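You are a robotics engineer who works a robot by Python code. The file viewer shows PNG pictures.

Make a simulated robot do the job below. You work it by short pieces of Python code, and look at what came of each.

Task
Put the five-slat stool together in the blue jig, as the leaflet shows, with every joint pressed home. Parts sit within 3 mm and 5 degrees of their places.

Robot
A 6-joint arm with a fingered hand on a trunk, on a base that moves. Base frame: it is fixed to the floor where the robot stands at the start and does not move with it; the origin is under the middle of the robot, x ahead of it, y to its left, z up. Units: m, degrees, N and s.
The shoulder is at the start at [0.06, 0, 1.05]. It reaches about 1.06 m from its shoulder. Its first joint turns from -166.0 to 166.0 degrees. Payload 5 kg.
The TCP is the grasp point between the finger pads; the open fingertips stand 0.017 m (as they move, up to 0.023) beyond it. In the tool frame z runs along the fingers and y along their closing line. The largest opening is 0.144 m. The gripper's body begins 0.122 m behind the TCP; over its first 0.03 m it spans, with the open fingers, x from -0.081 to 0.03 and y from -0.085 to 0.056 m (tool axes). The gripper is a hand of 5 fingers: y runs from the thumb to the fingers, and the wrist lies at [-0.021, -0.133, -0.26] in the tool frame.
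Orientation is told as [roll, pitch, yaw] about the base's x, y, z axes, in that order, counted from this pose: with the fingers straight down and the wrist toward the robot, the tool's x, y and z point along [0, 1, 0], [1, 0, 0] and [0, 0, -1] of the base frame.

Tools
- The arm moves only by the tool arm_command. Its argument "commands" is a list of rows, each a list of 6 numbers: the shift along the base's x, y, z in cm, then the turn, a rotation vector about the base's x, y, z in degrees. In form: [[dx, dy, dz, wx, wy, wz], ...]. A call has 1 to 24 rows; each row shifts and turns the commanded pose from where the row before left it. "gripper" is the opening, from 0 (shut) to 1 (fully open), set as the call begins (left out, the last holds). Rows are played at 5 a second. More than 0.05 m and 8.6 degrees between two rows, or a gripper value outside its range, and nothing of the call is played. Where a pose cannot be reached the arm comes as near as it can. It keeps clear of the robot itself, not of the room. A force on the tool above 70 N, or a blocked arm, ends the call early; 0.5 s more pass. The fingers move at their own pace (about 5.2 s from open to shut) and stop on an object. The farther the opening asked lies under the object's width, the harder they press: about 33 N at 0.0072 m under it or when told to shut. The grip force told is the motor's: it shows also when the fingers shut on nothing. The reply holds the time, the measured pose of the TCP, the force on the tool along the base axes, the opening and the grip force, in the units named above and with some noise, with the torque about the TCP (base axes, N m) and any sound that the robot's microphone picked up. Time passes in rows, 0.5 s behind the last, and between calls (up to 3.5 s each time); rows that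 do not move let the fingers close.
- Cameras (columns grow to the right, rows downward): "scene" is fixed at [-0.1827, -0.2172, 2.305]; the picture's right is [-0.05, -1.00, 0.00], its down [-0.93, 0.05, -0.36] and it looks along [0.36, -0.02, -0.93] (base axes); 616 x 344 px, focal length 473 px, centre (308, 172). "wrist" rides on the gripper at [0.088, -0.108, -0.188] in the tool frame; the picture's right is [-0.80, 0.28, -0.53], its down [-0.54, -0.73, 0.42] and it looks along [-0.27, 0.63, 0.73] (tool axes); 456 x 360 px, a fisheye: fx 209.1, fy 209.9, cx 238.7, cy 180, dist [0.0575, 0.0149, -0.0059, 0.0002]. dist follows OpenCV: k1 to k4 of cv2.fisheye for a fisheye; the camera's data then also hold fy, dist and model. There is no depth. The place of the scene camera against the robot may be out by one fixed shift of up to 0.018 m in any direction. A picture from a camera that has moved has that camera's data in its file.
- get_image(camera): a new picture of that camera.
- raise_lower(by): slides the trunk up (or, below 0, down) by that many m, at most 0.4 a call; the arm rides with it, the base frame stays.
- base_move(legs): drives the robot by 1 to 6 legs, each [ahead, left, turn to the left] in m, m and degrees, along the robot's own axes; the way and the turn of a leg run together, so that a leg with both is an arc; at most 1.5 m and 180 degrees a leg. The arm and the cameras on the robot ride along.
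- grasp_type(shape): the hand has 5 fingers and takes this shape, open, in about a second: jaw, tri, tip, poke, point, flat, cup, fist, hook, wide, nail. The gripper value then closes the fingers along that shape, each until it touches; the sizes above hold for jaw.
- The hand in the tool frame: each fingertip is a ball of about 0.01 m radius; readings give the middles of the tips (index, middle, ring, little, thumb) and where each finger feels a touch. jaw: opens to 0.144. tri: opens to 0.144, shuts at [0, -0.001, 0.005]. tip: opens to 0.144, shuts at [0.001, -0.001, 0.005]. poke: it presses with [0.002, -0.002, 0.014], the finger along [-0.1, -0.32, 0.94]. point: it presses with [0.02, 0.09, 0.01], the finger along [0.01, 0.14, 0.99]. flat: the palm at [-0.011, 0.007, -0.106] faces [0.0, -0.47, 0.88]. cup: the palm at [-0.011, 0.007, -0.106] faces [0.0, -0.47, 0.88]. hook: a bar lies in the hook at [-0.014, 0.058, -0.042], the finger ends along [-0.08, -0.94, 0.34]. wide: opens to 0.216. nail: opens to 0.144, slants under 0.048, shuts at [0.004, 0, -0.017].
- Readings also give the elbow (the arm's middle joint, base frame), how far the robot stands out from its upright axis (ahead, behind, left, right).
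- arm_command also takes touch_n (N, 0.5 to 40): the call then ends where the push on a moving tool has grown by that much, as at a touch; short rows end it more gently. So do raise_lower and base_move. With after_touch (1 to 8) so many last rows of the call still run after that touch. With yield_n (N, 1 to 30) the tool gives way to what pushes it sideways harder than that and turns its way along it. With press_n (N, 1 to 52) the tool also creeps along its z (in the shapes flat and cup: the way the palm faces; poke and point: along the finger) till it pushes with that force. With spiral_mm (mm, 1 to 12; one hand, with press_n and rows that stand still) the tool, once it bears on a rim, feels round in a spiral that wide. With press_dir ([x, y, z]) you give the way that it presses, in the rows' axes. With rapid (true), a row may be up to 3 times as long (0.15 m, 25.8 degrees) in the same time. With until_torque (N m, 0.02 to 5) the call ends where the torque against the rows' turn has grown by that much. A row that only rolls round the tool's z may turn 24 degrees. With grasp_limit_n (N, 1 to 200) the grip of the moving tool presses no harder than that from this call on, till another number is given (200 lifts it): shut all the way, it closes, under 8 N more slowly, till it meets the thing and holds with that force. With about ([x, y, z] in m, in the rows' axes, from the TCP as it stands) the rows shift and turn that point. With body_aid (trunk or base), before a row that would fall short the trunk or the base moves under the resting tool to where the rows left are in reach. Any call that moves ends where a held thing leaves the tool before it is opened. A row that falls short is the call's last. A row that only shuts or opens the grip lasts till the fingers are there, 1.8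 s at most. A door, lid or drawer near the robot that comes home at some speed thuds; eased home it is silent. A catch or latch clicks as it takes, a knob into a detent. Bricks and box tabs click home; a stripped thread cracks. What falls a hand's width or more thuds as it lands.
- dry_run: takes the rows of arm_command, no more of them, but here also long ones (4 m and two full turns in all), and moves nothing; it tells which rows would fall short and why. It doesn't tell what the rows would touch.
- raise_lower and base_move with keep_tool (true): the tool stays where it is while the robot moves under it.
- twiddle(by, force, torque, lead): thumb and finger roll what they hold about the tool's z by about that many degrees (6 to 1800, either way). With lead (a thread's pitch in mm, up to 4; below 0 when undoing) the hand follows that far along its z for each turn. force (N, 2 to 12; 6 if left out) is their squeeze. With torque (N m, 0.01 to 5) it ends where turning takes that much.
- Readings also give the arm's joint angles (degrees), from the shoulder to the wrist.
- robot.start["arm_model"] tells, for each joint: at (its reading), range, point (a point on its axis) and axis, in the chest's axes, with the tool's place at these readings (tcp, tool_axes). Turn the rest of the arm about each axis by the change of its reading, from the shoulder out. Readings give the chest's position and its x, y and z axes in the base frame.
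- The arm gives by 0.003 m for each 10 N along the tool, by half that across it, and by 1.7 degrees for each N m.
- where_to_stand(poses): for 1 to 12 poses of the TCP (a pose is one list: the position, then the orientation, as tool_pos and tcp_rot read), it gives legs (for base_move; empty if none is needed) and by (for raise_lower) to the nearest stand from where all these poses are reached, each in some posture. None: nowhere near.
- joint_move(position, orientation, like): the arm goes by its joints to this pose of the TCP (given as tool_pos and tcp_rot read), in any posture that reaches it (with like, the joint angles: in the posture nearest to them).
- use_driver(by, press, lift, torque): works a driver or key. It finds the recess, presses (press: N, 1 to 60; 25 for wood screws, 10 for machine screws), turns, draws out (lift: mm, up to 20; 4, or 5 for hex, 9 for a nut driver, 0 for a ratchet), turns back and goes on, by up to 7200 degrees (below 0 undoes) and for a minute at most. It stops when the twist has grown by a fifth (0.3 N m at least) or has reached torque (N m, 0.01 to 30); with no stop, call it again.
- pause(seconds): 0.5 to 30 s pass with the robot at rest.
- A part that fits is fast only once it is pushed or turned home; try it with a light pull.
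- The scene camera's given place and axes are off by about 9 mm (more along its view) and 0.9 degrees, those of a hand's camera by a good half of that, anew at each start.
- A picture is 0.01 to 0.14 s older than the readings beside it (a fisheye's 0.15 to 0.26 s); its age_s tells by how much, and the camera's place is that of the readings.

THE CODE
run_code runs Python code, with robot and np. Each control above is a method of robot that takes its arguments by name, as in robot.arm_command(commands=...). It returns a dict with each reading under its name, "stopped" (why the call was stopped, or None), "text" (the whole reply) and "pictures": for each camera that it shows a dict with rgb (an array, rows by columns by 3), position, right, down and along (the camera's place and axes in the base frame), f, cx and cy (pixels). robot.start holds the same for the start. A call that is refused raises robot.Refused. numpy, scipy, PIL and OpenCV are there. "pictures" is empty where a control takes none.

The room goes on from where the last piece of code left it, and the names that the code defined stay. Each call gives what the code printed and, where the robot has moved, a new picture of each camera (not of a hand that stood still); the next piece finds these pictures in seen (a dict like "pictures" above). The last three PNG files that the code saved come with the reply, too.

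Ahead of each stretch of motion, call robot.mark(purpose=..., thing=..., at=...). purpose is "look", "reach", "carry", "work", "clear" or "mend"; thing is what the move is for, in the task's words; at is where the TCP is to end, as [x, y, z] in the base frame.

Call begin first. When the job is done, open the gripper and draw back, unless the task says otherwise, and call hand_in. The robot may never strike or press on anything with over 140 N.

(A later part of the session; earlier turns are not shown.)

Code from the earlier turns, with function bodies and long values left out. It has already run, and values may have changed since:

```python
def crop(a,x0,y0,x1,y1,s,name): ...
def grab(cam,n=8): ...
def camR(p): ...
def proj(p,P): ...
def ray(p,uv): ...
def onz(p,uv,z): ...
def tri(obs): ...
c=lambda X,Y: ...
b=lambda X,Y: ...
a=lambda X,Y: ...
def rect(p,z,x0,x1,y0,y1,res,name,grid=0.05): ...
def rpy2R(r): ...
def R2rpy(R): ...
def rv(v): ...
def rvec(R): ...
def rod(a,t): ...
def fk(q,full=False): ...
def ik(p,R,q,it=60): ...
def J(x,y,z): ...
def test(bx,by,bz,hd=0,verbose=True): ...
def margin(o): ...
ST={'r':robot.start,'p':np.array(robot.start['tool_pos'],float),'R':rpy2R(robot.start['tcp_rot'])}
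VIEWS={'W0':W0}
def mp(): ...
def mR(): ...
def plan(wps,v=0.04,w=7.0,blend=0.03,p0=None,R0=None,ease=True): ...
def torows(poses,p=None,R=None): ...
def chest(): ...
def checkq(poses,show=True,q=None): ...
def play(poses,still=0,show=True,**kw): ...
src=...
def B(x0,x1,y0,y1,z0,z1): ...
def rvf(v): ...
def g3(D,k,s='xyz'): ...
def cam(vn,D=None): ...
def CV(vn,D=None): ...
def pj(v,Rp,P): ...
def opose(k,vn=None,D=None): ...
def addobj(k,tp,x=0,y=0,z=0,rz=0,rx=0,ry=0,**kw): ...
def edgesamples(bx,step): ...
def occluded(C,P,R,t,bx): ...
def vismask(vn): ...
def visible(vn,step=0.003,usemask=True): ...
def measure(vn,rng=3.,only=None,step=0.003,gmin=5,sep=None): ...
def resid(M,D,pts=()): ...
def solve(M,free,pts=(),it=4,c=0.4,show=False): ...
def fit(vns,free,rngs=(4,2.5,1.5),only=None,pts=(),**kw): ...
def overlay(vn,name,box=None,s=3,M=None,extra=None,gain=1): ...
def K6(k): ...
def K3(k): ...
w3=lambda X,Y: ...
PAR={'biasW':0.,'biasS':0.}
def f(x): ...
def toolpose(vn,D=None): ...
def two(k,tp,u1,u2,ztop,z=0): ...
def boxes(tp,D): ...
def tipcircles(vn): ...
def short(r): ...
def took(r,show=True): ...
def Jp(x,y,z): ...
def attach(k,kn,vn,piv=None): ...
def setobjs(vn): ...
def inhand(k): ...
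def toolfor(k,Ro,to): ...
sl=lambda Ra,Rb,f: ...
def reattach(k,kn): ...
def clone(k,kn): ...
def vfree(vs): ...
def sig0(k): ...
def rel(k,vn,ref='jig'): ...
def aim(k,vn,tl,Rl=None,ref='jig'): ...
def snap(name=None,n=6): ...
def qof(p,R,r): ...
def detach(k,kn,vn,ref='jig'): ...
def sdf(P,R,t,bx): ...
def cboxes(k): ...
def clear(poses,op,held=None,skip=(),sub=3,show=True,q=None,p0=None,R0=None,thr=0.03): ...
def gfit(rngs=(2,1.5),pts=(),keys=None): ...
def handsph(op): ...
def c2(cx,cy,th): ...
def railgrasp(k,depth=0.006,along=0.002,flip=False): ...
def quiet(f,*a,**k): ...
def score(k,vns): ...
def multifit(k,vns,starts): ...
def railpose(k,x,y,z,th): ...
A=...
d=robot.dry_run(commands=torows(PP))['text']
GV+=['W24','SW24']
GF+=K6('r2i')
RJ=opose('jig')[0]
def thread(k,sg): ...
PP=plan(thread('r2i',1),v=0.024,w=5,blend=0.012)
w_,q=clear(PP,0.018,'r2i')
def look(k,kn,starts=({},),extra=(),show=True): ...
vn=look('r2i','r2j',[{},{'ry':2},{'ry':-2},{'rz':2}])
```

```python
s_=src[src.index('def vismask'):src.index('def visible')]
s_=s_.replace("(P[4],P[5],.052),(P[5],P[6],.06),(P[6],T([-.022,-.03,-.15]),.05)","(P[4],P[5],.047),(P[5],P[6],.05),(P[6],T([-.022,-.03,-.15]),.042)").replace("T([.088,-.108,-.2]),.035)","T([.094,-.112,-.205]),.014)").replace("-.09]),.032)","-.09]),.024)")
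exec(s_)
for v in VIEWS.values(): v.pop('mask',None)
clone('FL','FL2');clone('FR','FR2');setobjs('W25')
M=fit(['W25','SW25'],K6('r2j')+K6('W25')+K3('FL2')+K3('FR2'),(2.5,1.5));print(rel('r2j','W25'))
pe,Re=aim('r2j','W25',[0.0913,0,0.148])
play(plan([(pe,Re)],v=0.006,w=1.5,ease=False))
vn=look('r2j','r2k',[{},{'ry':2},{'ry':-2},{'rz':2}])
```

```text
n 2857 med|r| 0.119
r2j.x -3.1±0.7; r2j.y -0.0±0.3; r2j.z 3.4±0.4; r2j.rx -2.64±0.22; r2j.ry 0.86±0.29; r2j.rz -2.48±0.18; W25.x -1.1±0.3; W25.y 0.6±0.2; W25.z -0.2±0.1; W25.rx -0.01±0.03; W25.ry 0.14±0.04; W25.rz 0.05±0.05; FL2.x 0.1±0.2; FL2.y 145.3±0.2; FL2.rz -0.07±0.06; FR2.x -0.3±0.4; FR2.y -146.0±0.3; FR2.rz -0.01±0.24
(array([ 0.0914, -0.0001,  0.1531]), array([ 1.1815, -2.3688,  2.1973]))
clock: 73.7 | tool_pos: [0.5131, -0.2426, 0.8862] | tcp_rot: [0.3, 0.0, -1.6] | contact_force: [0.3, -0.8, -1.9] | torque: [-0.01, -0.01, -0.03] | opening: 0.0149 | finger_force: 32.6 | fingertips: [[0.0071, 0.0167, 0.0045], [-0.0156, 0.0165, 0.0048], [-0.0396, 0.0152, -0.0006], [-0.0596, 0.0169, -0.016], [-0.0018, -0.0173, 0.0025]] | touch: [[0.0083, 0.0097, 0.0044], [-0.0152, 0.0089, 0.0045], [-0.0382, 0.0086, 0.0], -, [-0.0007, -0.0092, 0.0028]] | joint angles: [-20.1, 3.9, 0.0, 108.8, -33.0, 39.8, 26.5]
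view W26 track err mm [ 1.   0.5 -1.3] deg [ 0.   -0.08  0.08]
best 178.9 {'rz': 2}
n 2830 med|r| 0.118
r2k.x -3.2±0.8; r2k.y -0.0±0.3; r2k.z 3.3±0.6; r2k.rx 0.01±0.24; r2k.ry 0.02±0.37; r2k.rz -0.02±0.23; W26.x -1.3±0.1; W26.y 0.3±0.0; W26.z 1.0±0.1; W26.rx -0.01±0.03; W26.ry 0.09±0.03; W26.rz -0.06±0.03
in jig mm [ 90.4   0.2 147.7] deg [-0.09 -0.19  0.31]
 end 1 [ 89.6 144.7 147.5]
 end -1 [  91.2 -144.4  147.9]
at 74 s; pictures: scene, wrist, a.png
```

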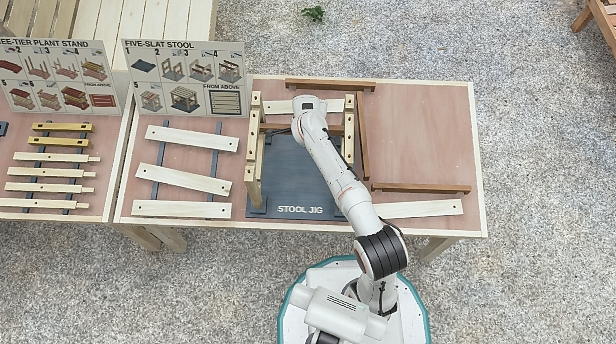

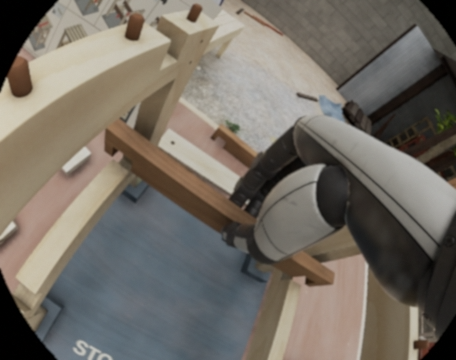

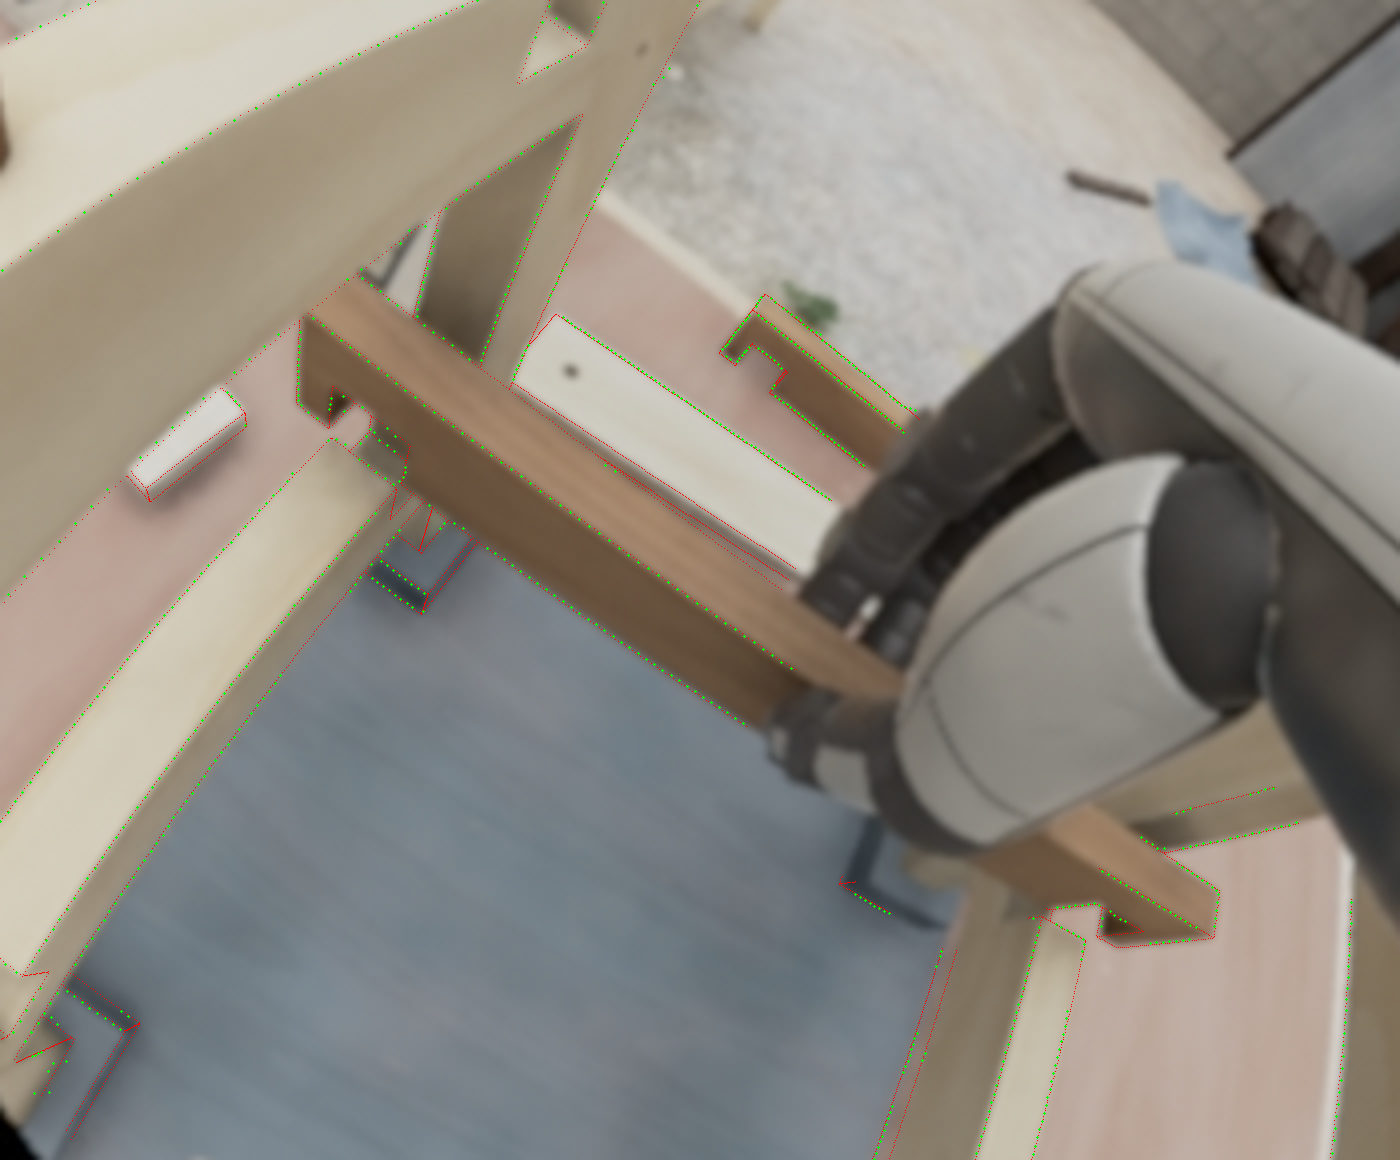

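```python
p1,R1=aim('r2k','W26',[0.0913,-0.0002,0.144])
pe,Re=aim('r2k','W26',[0.0913,-0.0002,0.097])
r=play([(p1,R1)]+plan([(pe,Re)],v=0.005,ease=False,p0=p1,R0=R1),touch_n=5)
vn=look('r2k','r2l',[{},{'ry':2},{'ry':-2},{'ry':5},{'ry':-5}])
```

```text
clock: 75.8 | tool_pos: [0.514, -0.2445, 0.858] | tcp_rot: [0.3, 0.1, -2.1] | contact_force: [-0.2, -0.6, -1.9] | torque: [0.04, 0.01, -0.06] | opening: 0.0146 | finger_force: 32.6 | fingertips: [[0.008, 0.0174, 0.0052], [-0.0156, 0.0165, 0.0048], [-0.0396, 0.0152, -0.0006], [-0.0596, 0.0169, -0.016], [-0.0013, -0.0167, 0.0042]] | touch: [[0.0082, 0.01, 0.0048], [-0.0143, 0.0093, 0.0049], [-0.0388, 0.0073, -0.0001], -, [-0.0011, -0.0095, 0.0029]] | joint angles: [-20.1, 5.6, 0.0, 111.0, -34.7, 36.0, 31.2] | stopped in row 8: the force on the tool changed by as much as was asked; the commanded pose now lies on the row's line, as far along as the tool got
view W27 track err mm [-0.3  0.5 -0.1] deg [-0.    0.06 -0.05]
best 189.6 {'ry': -2}
n 2908 med|r| 0.123
r2l.x -3.2±0.8; r2l.y 0.0±0.3; r2l.z 3.5±0.5; r2l.rx -0.19±0.23; r2l.ry 0.28±0.34; r2l.rz 0.23±0.22; W27.x -0.5±0.1; W27.y 0.9±0.0; W27.z 1.0±0.1; W27.rx -0.03±0.03; W27.ry 0.07±0.03; W27.rz -0.00±0.03
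in jig mm [ 91.8  -0.3 119.4] deg [ 0.2  -0.35 -0.45]
 end 1 [ 93.  144.3 119.9]
 end -1 [  90.7 -144.8  118.9]
at 76 s; pictures: scene, wrist, a.png
```

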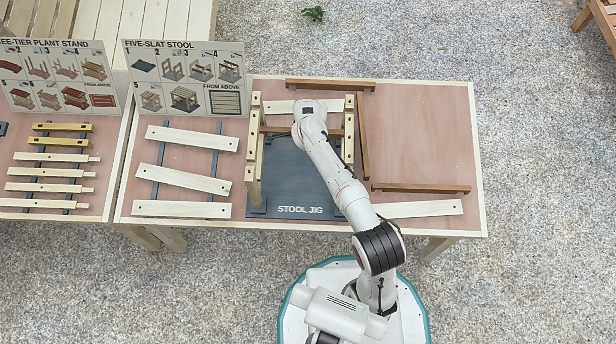

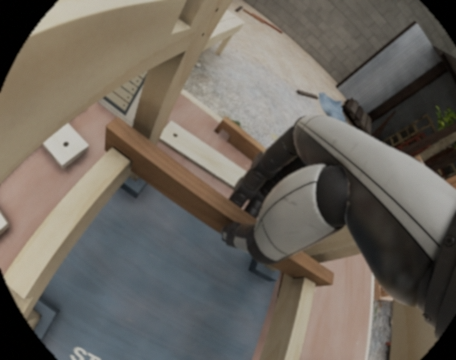

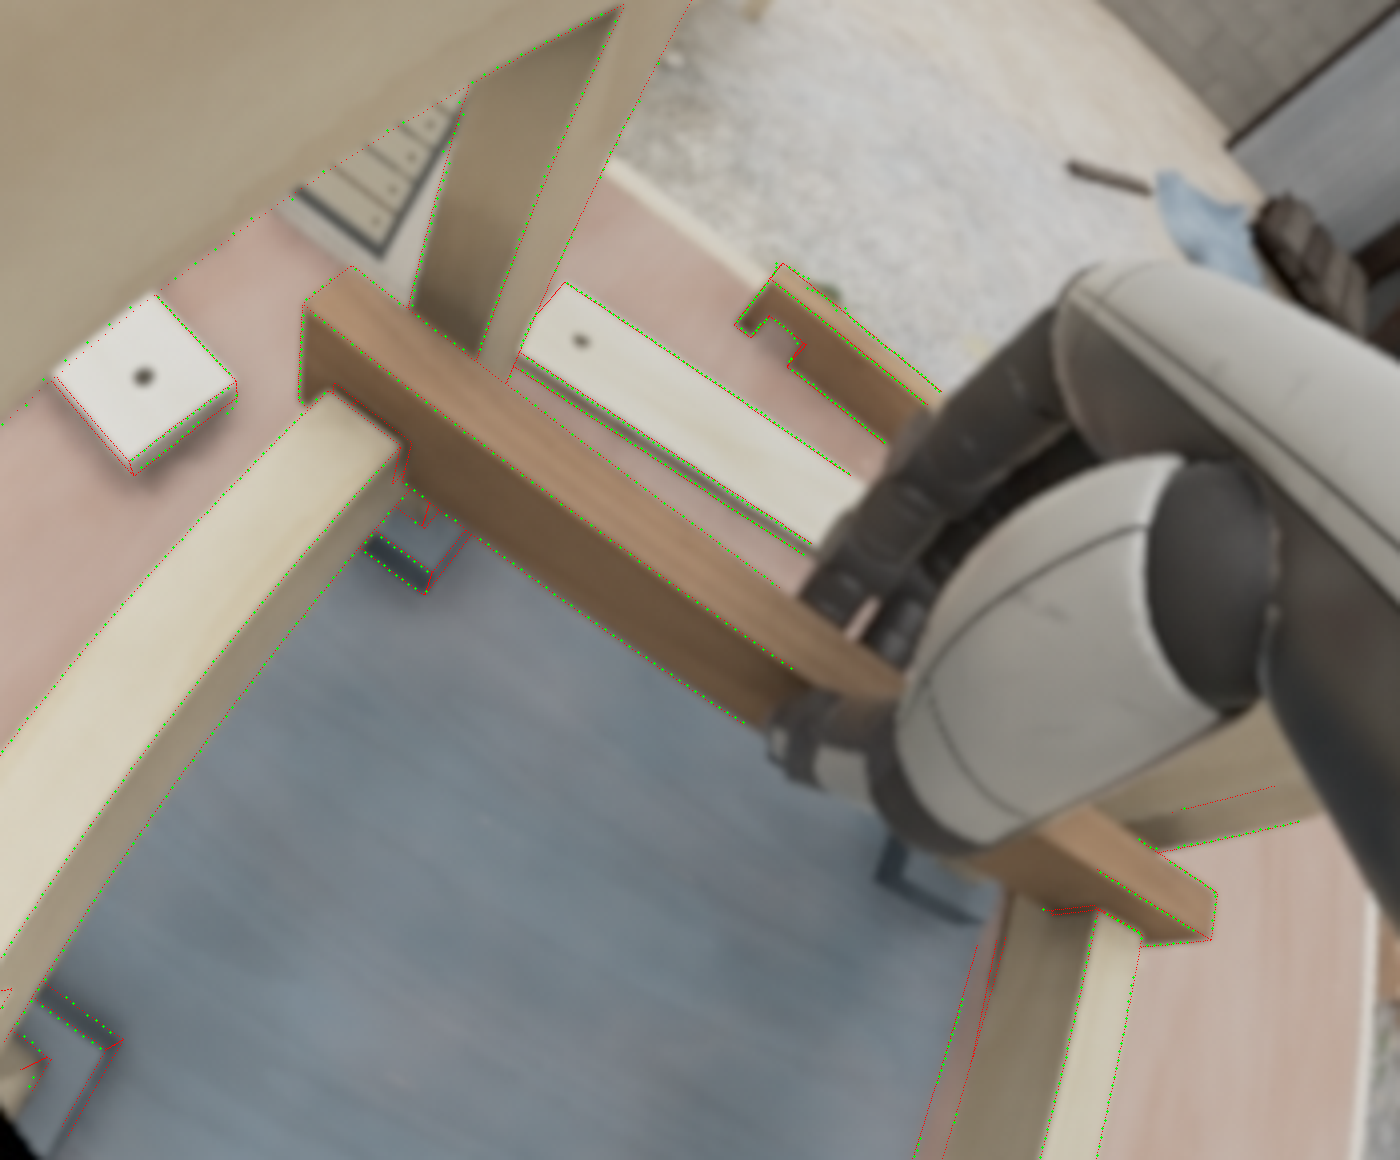

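```python
M=fit(['W25','SW25','W26','SW26','W27','SW27'],K6('r2j')+K6('r2k')+K6('r2l')+K6('W25')+K6('W26')+K6('W27')+K3('FL2')+K3('FR2')+['FL2.rx','FR2.rx'],(2,1.5))
def joints(k,vn,x,z):
    R,t=opose(k,vn)
    for s,F in((1,[f for f in VIEWS[vn]['objs'] if f.startswith('FL')][0]),(-1,[f for f in VIEWS[vn]['objs'] if f.startswith('FR')][0])):
        Rf_,tf=opose(F,vn);print(' joint',F,((Rf_.T@(t+R@[0,s*PAR['sy'],PAR['r.nd']]-tf)-[x,0,z-PAR['f.nd2']])*1e3).round(1))
for k,v in(('r2k','W26'),('r2l','W27')): joints(k,v,0.0913,PAR['f.z2'])
crop(VIEWS['W27']['rgb'],90,105,170,195,12,'a.png');crop(VIEWS['W27']['rgb'],265,235,345,315,12,'b.png')
```

```text
n 8583 med|r| 0.118
r2j.x -3.1±0.7; r2j.y -0.0±0.3; r2j.z 3.4±0.4; r2j.rx -2.64±0.22; r2j.ry 0.84±0.29; r2j.rz -2.47±0.18; r2k.x -3.2±0.8; r2k.y -0.1±0.3; r2k.z 3.3±0.6; r2k.rx -0.01±0.24; r2k.ry 0.03±0.37; r2k.rz -0.03±0.23; r2l.x -3.2±0.8; r2l.y 0.0±0.3; r2l.z 3.5±0.5; r2l.rx -0.20±0.23; r2l.ry 0.28±0.34; r2l.rz 0.23±0.22; W25.x -0.9±0.2; W25.y 0.4±0.1; W25.z -0.3±0.1; W25.rx 0.03±0.03; W25.ry 0.15±0.03; W25.rz 0.05±0.03; W26.x -1.1±0.2; W26.y 0.2±0.1; W26.z 0.9±0.1; W26.rx 0.02±0.03; W26.ry 0.10±0.03; W26.rz -0.06±0.04; W27.x -0.4±0.2; W27.y 0.8±0.1; W27.z 0.9±0.1; W27.rx -0.01±0.04; W27.ry 0.08±0.03; W27.rz 0.00±0.03; FL2.x 0.3±0.1; FL2.y 145.4±0.1; FL2.rz -0.06±0.03; FR2.x -0.4±0.2; FR2.y -146.2±0.3; FR2.rz 0.11±0.15; FL2.rx 0.17±0.03; FR2.rx -0.07±0.07
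 joint FL2 [-1.8 -0.2 51.2]
 joint FR2 [ 0.4  1.4 51.5]
 joint FL2 [ 1.4 -0.8 23.6]
 joint FR2 [-0.2  0.9 22.5]
at 76 s; pictures: a.png, b.png
```

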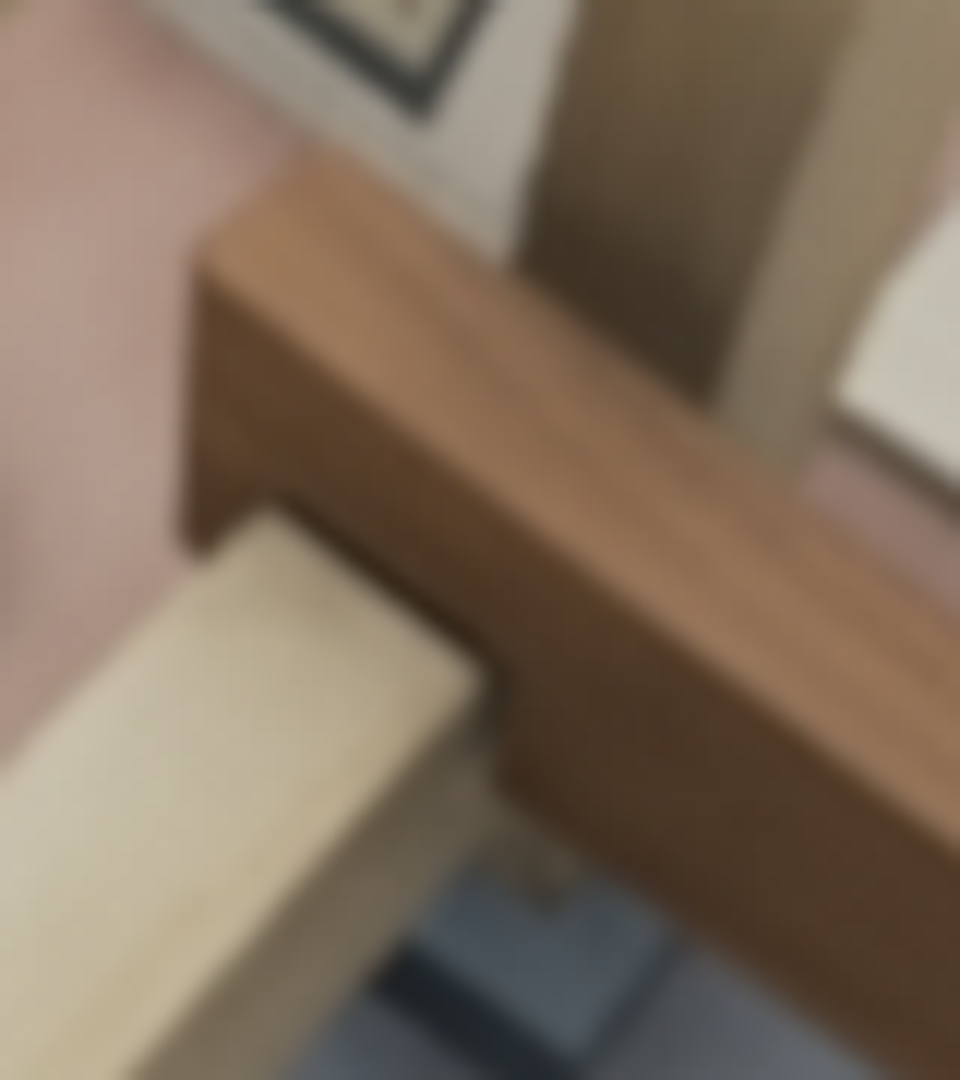

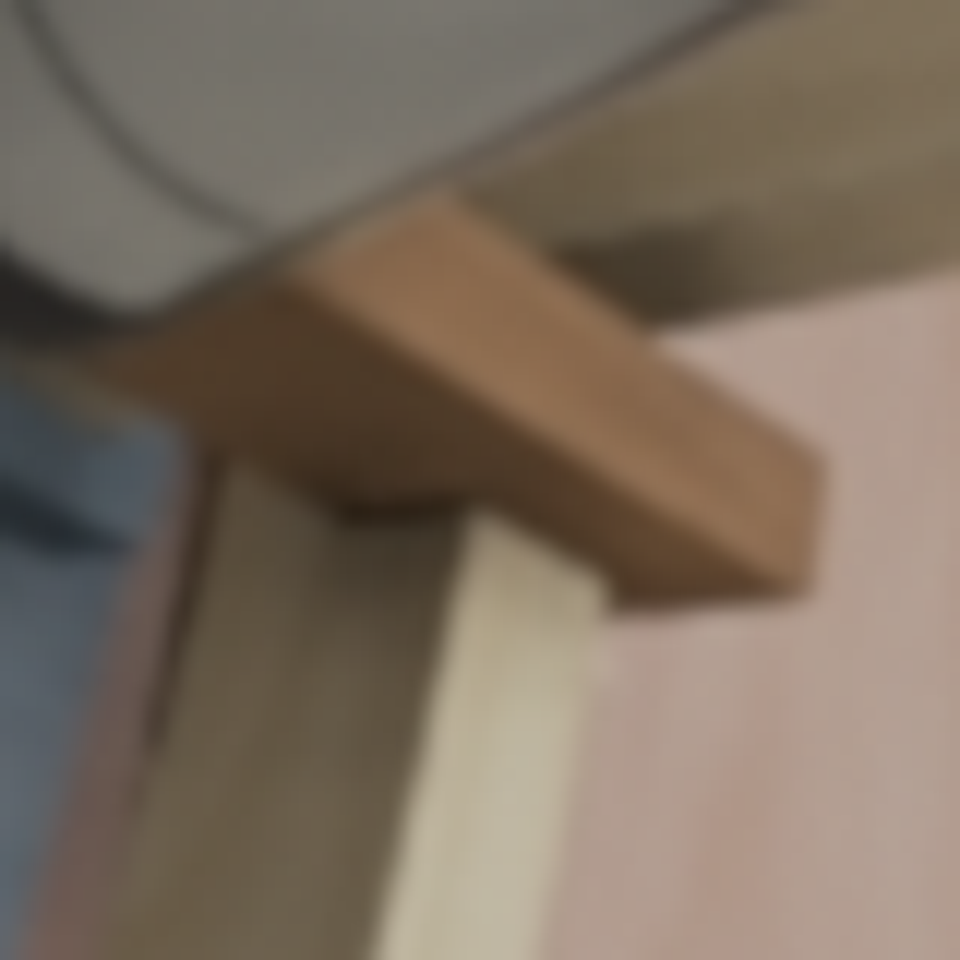

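```python
p1=ST['p']+RJ@np.array([-0.0008,0,0]);R1=rv([0,0,0.2])@ST['R']
r=play([(p1,R1),(p1+[0,0,-0.0015],R1),(p1+[0,0,-0.003],R1)],still=2)
vn=look('r2l','r2m',[{},{'ry':2},{'ry':-2}]);joints('r2m',vn,0.0913,PAR['f.z2'])
```

```text
clock: 76.9 | tool_pos: [0.5137, -0.2426, 0.8565] | tcp_rot: [0.2, 0.1, -2.1] | contact_force: [-0.4, 0.5, -2.2] | mean force: [0.13, -0.1, -1.3] | torque: [0.03, 0.0, 0.0] | opening: 0.0145 | finger_force: 33.3 | fingertips: [[0.008, 0.0174, 0.0052], [-0.0152, 0.016, 0.0051], [-0.0396, 0.0152, -0.0006], [-0.0596, 0.0169, -0.016], [-0.0013, -0.0167, 0.0042]] | touch: [[0.0077, 0.01, 0.0056], [-0.0154, 0.0096, 0.0046], [-0.0387, 0.0077, 0.0001], -, [-0.0007, -0.0101, 0.0029]] | joint angles: [-20.3, 5.7, 0.0, 111.3, -35.1, 35.6, 31.8]
view W28 track err mm [0.9 1.8 0.7] deg [-0.07 -0.   -0.17]
best 177.2 {'ry': -2}
n 2930 med|r| 0.118
r2m.x -3.4±0.8; r2m.y -0.3±0.3; r2m.z 3.2±0.5; r2m.rx -0.09±0.23; r2m.ry -0.19±0.35; r2m.rz -0.23±0.22; W28.x -1.4±0.1; W28.y 0.3±0.0; W28.z 0.2±0.1; W28.rx 0.08±0.03; W28.ry 0.09±0.03; W28.rz -0.02±0.03
in jig mm [ 91.1   0.2 116.8] deg [ 0.08 -0.49 -0.15]
 end 1 [ 91.5 144.7 117. ]
 end -1 [  90.7 -144.4  116.6]
 joint FL2 [-0.2 -0.2 20.6]
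 joint FR2 [-0.4  1.5 20.3]
at 77 s; pictures: scene, wrist, a.png
```

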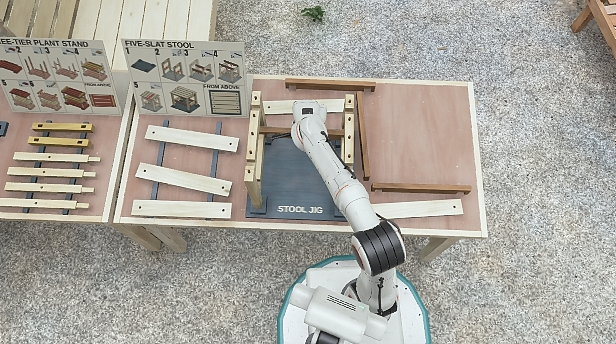

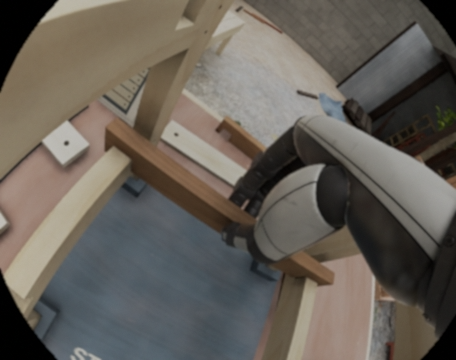

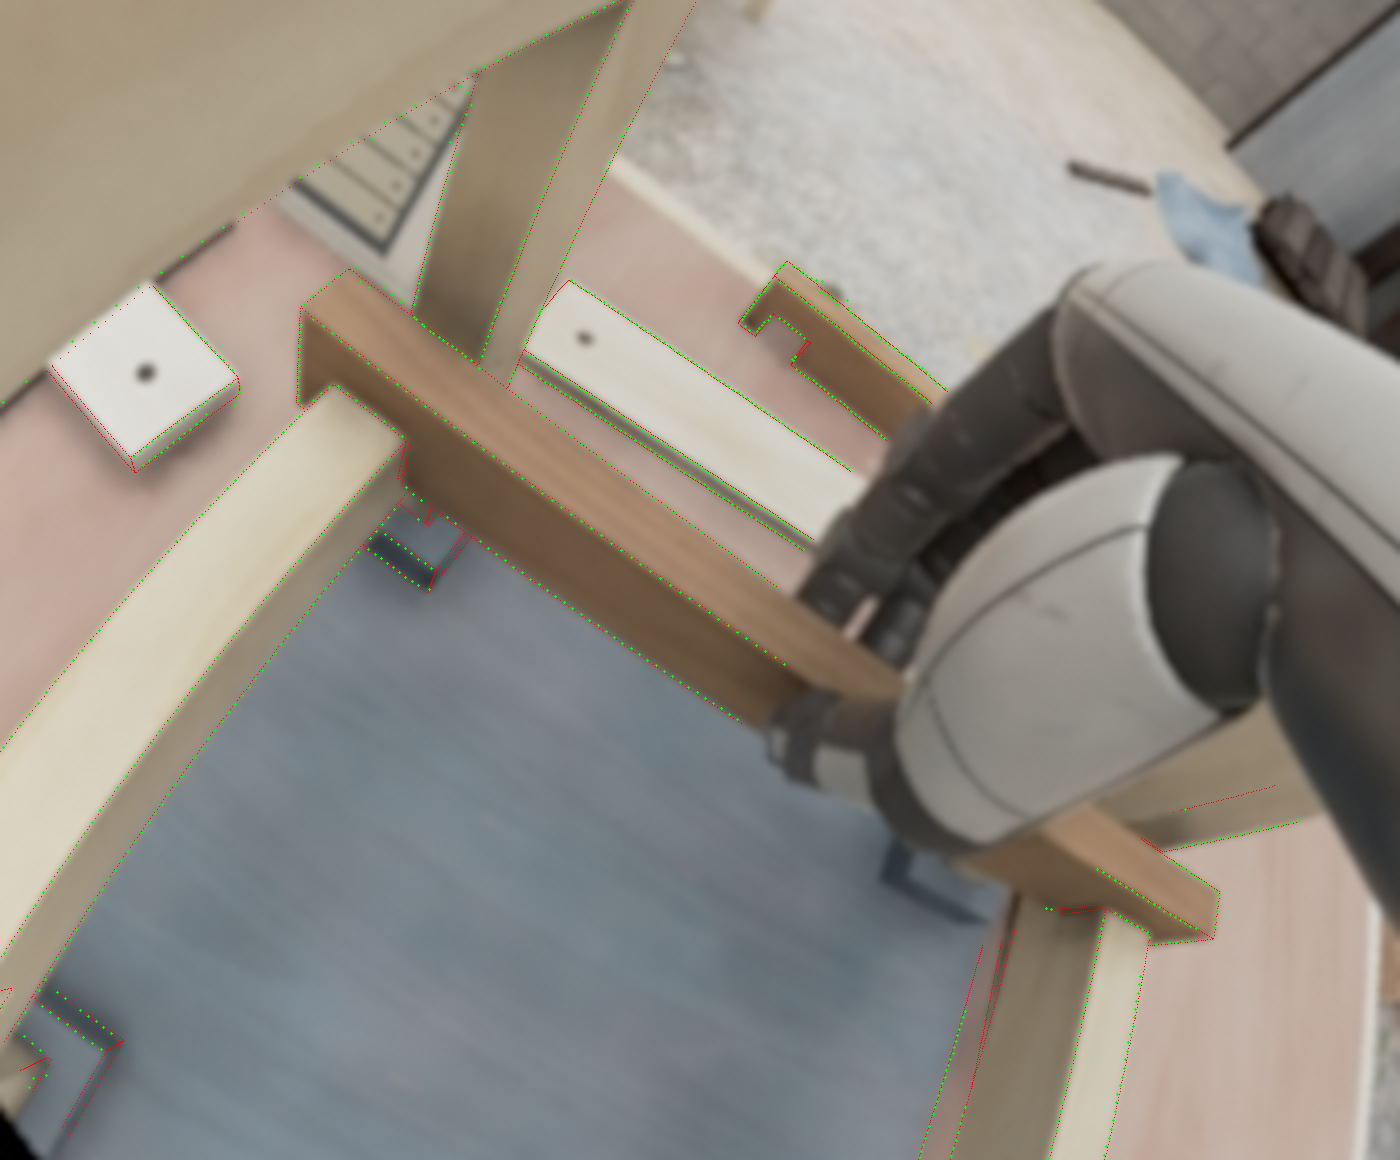

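```python
r=play(plan([(ST['p']+[0,0,-0.024],None)],v=0.004,ease=False),touch_n=8)
vn=look('r2m','r2n',[{},{'ry':2},{'ry':-2}]);joints('r2n',vn,0.0913,PAR['f.z2'])
```

```text
clock: 78.9 | tool_pos: [0.5139, -0.2429, 0.8362] | tcp_rot: [0.2, 0.1, -2.1] | contact_force: [0.5, 1.1, 1.5] | torque: [0.02, 0.01, 0.03] | opening: 0.014 | finger_force: 33.0 | fingertips: [[0.008, 0.0174, 0.0052], [-0.0152, 0.016, 0.0051], [-0.0396, 0.0152, -0.0006], [-0.0596, 0.0169, -0.016], [-0.0013, -0.0167, 0.0042]] | touch: [[0.0075, 0.0102, 0.0051], [-0.0147, 0.0087, 0.0052], [-0.0391, 0.0066, 0.0009], -, [-0.001, -0.0083, 0.0045]] | joint angles: [-20.2, 6.9, 0.0, 112.7, -36.4, 32.9, 34.8] | stopped in row 6: the force on the tool changed by as much as was asked; the commanded pose now lies on the row's line, as far along as the tool got
view W29 track err mm [-0.5  0.5  0.7] deg [0.   0.01 0.04]
best 142.0 {'ry': 2}
n 2954 med|r| 0.135
r2n.x -2.8±0.7; r2n.y 0.0±0.3; r2n.z 3.6±0.5; r2n.rx -0.22±0.23; r2n.ry -0.30±0.35; r2n.rz 0.27±0.22; W29.x -0.8±0.2; W29.y 0.0±0.0; W29.z -0.1±0.1; W29.rx -0.11±0.03; W29.ry 0.09±0.03; W29.rz -0.04±0.03
in jig mm [91.3  0.4 97.4] deg [-0.44 -0.73 -0.43]
 end 1 [ 92.4 144.9  96.3]
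 end -1 [  90.3 -144.1   98.5]
 joint FL2 [ 0.6  0.2 -0.1]
 joint FR2 [-0.9  2.   2.2]
at 79 s; pictures: scene, wrist, a.png
```

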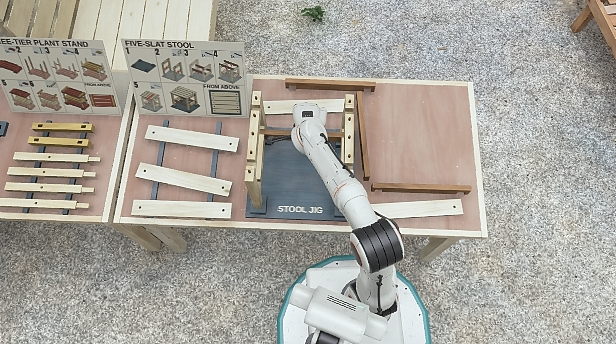

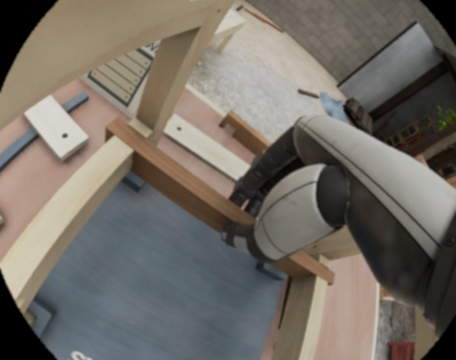

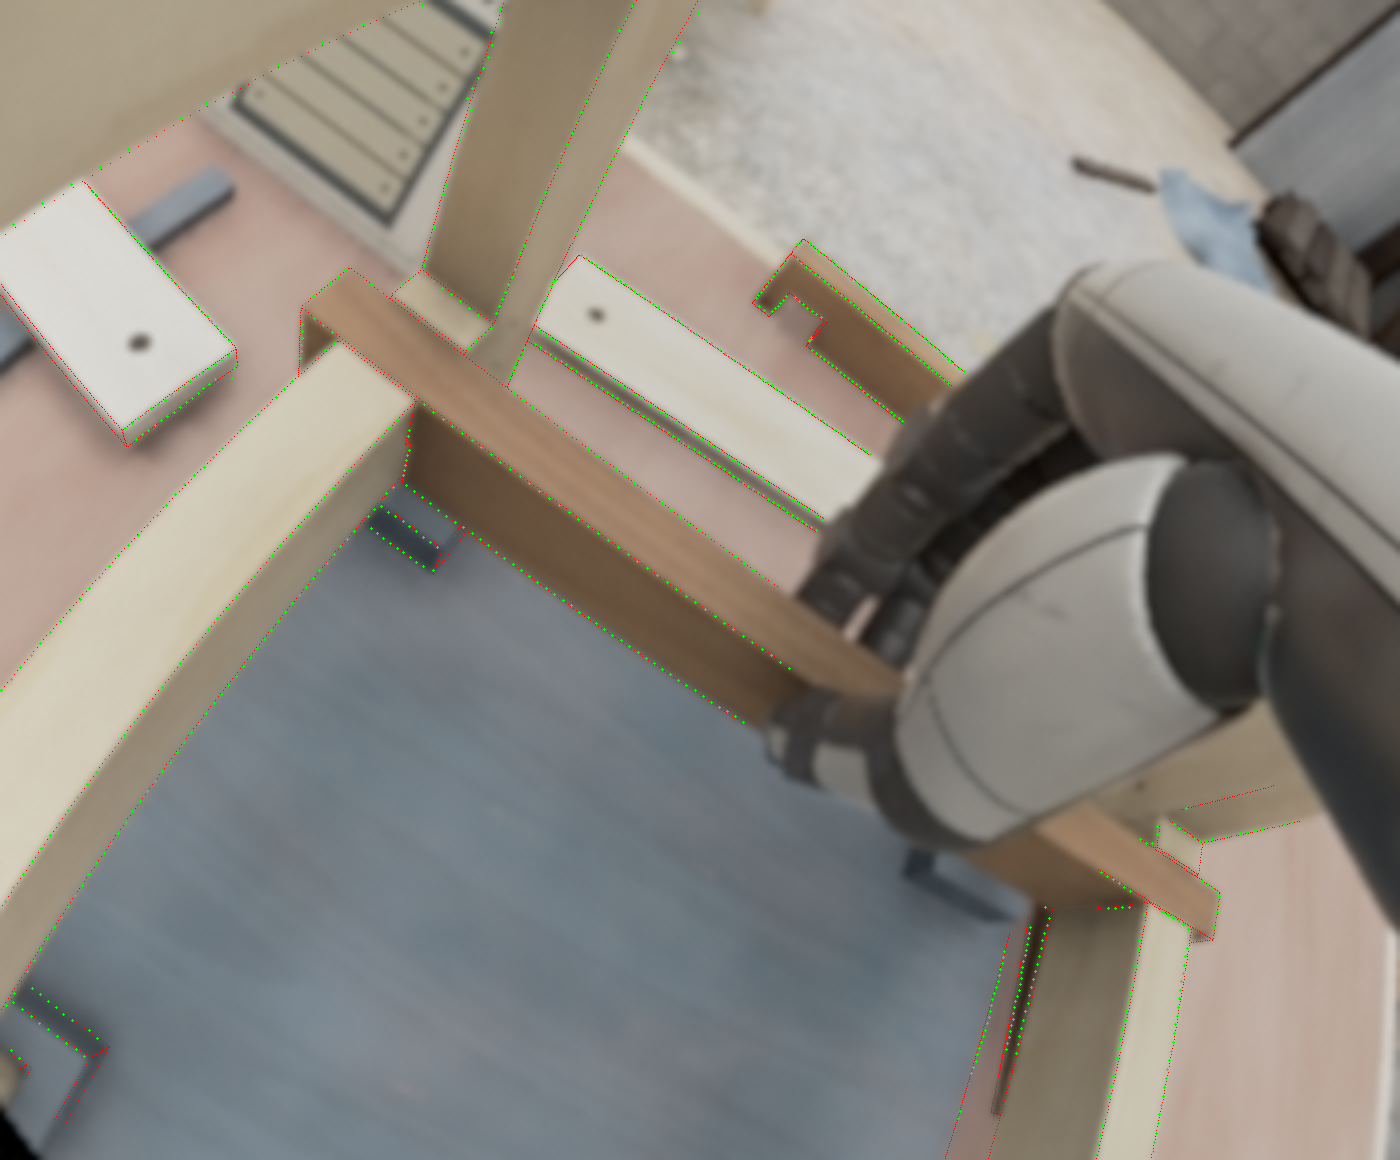

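```python
robot.mark(purpose='work',thing='first lower rail',at=(mp()+[0,0,-0.002]).tolist())
pseat=ST['p'].copy()
r=play(plan([(pseat+[0,0,-0.011],None)],v=0.003,ease=False),still=3)
vn=look('r2n','r2o',[{},{'z':-0.003},{'rx':4},{'rx':-4}],extra=['FL2.z','FR2.z']);joints('r2o',vn,0.0913,PAR['f.z2'])
```

```text
clock: 80.3 | tool_pos: [0.5135, -0.2427, 0.8346] | tcp_rot: [0.2, -0.2, -1.8] | contact_force: [-3.7, -2.2, 18.4] | mean force: [-2.67, -2.1, 18.49] | torque: [-0.06, 0.03, 0.04] | opening: 0.0146 | finger_force: 33.4 | fingertips: [[0.0094, 0.017, 0.0056], [-0.0152, 0.016, 0.0051], [-0.0396, 0.0152, -0.0006], [-0.0596, 0.0169, -0.016], [-0.0003, -0.0167, 0.0037]] | touch: [[0.0099, 0.0101, 0.0044], [-0.0147, 0.0078, 0.0053], [-0.0378, 0.0074, -0.0003], -, [0.0004, -0.0105, 0.0034]] | joint angles: [-20.2, 7.2, 0.0, 112.8, -36.6, 32.3, 35.1]
view W30 track err mm [ 0.2 -0.1  9.6] deg [-0.03 -0.25  0.29]
best 143.7 {'z': -0.003}
n 2931 med|r| 0.123
r2o.x -2.4±0.7; r2o.y -0.1±0.3; r2o.z 2.4±0.5; r2o.rx 0.94±0.24; r2o.ry 0.19±0.35; r2o.rz 0.09±0.23; W30.x -0.9±0.1; W30.y 0.1±0.1; W30.z -0.2±0.2; W30.rx 0.08±0.03; W30.ry 0.05±0.04; W30.rz -0.09±0.03; FL2.z 12.6±0.3; FR2.z 11.3±0.3
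in jig mm [91.6  0.6 96.2] deg [-0.11 -0.07 -0.32]
 end 1 [ 92.4 145.1  95.9]
 end -1 [  90.8 -144.    96.5]
 joint FL2 [ 0.8  0.2 -0.4]
 joint FR2 [-0.1  2.   1.6]
at 80 s; pictures: scene, wrist, a.png
```

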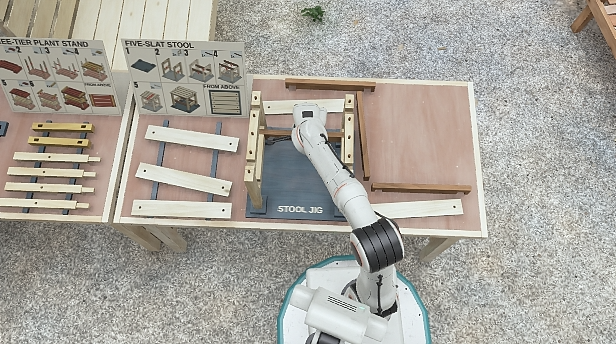

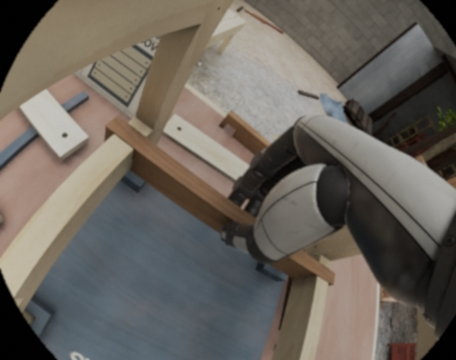

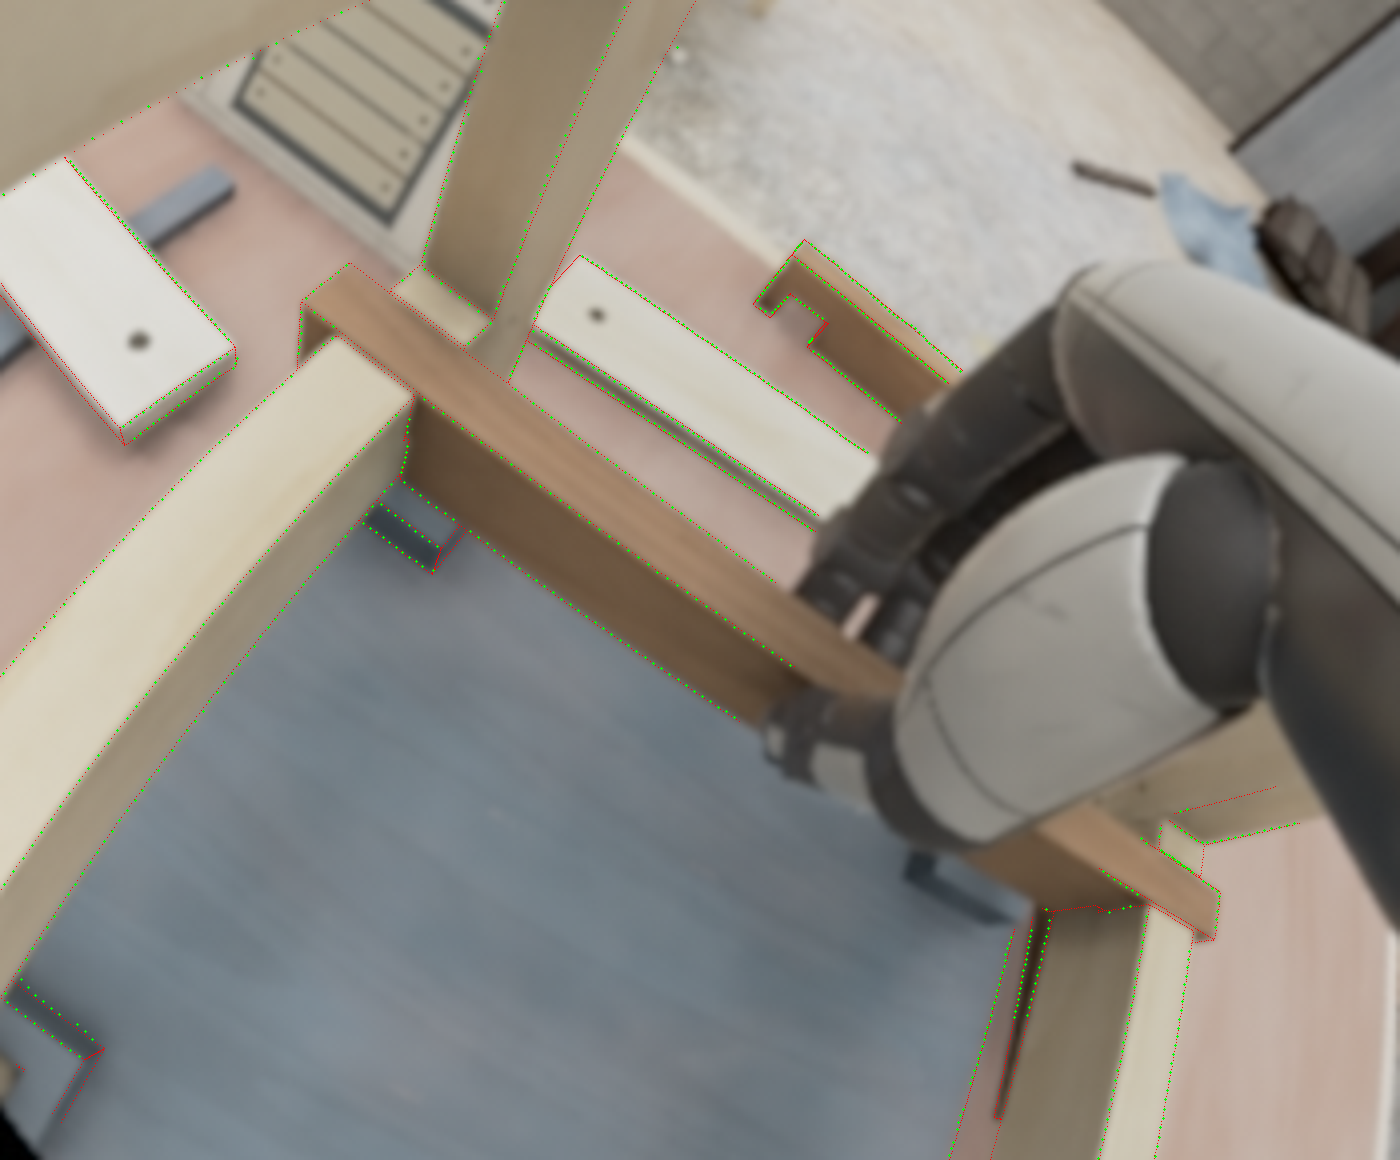

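```python
r=play(plan([(pseat+[0,0,-0.023],None)],v=0.004,ease=False),still=2)
vn=look('r2o','r2p',[{},{'z':-0.003},{'rx':4},{'rx':-4}],extra=['FL2.z','FR2.z','FR2.y','FR2.rx'],show=False);joints('r2p',vn,0.0913,PAR['f.z2'])
r=play(plan([(np.r_[pseat[:2],mp()[2]+0.0045],None)],v=0.009,ease=False),still=2)
vn=look('r2p','r2q',[{},{'z':0.003},{'rx':4},{'rx':-4}],extra=['FL2.z','FR2.z','FR2.y','FR2.rx']);joints('r2q',vn,0.0913,PAR['f.z2'])
```

```text
clock: 81.4 | tool_pos: [0.5141, -0.2415, 0.8188] | tcp_rot: [0.2, -0.1, -1.7] | contact_force: [-1.8, 1.4, 12.8] | mean force: [-1.56, -0.54, 13.33] | torque: [-0.02, 0.03, 0.12] | opening: 0.0146 | finger_force: 32.9 | fingertips: [[0.0094, 0.017, 0.0056], [-0.0152, 0.016, 0.0051], [-0.0396, 0.0152, -0.0006], [-0.0596, 0.0169, -0.016], [0.001, -0.017, 0.0031]] | touch: [[0.0093, 0.0102, 0.0053], [-0.0153, 0.0088, 0.0049], [-0.0382, 0.0074, 0.0007], -, [-0.0002, -0.0095, 0.0025]] | joint angles: [-20.2, 8.2, 0.0, 113.8, -37.8, 30.2, 37.7]
view W31 track err mm [-0.1  1.2  6.4] deg [-0.02 -0.12  0.41]
best 151.9 {'z': -0.003}
n 2958 med|r| 0.119
r2p.x -2.8±0.6; r2p.y 0.0±0.3; r2p.z -10.6±0.5; r2p.rx -0.00±0.23; r2p.ry -0.31±0.29; r2p.rz 0.28±0.20; W31.x -0.0±0.2; W31.y -0.4±0.1; W31.z 1.8±0.2; W31.rx 0.07±0.03; W31.ry -0.04±0.04; W31.rz -0.05±0.03; FL2.z 12.5±0.2; FR2.z 12.3±0.4; FR2.y -144.8±0.7; FR2.rx 0.13±0.18
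in jig mm [92.1  0.8 96.1] deg [-0.42 -0.05 -0.45]
 end 1 [ 93.3 145.3  95. ]
 end -1 [  91.  -143.8   97.1]
 joint FL2 [ 1.7  0.5 -1.2]
 joint FR2 [0.1 1.3 1.2]
clock: 82.3 | tool_pos: [0.5129, -0.2422, 0.8226] | tcp_rot: [0.2, 0.3, -1.8] | contact_force: [0.4, 0.1, -0.8] | mean force: [0.42, 0.62, -1.74] | torque: [0.02, 0.01, 0.1] | opening: 0.0138 | finger_force: 32.9 | fingertips: [[0.0094, 0.017, 0.0056], [-0.0152, 0.016, 0.0051], [-0.0396, 0.0152, -0.0006], [-0.0596, 0.0169, -0.016], [0.001, -0.017, 0.0031]] | touch: [[0.0105, 0.0102, 0.0048], [-0.0148, 0.0084, 0.0047], [-0.0377, 0.007, -0.0002], -, [0.0002, -0.0095, 0.0043]] | joint angles: [-20.2, 8.0, 0.0, 113.4, -37.0, 31.1, 36.4]
view W32 track err mm [-1.   0.4 -0.4] deg [-0.01  0.26  0.28]
best 141.2 {'rx': 4}
n 2954 med|r| 0.117
r2q.x -2.9±0.7; r2q.y 0.5±0.3; r2q.z -11.4±0.4; r2q.rx 0.46±0.23; r2q.ry 0.15±0.29; r2q.rz -0.10±0.21; W32.x -0.1±0.2; W32.y 0.5±0.1; W32.z -0.9±0.2; W32.rx 0.09±0.03; W32.ry 0.03±0.04; W32.rz -0.03±0.03; FL2.z 12.7±0.2; FR2.z 12.4±0.4; FR2.y -145.0±0.7; FR2.rx 0.09±0.18
in jig mm [91.2  0.7 97.5] deg [-0.32  0.87 -0.46]
 end 1 [ 92.3 145.2  96.7]
 end -1 [  90.  -143.9   98.3]
 joint FL2 [1.1 0.4 0.3]
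 joint FR2 [-0.5  1.3  2.3]
at 82 s; pictures: scene, wrist, a.png
```

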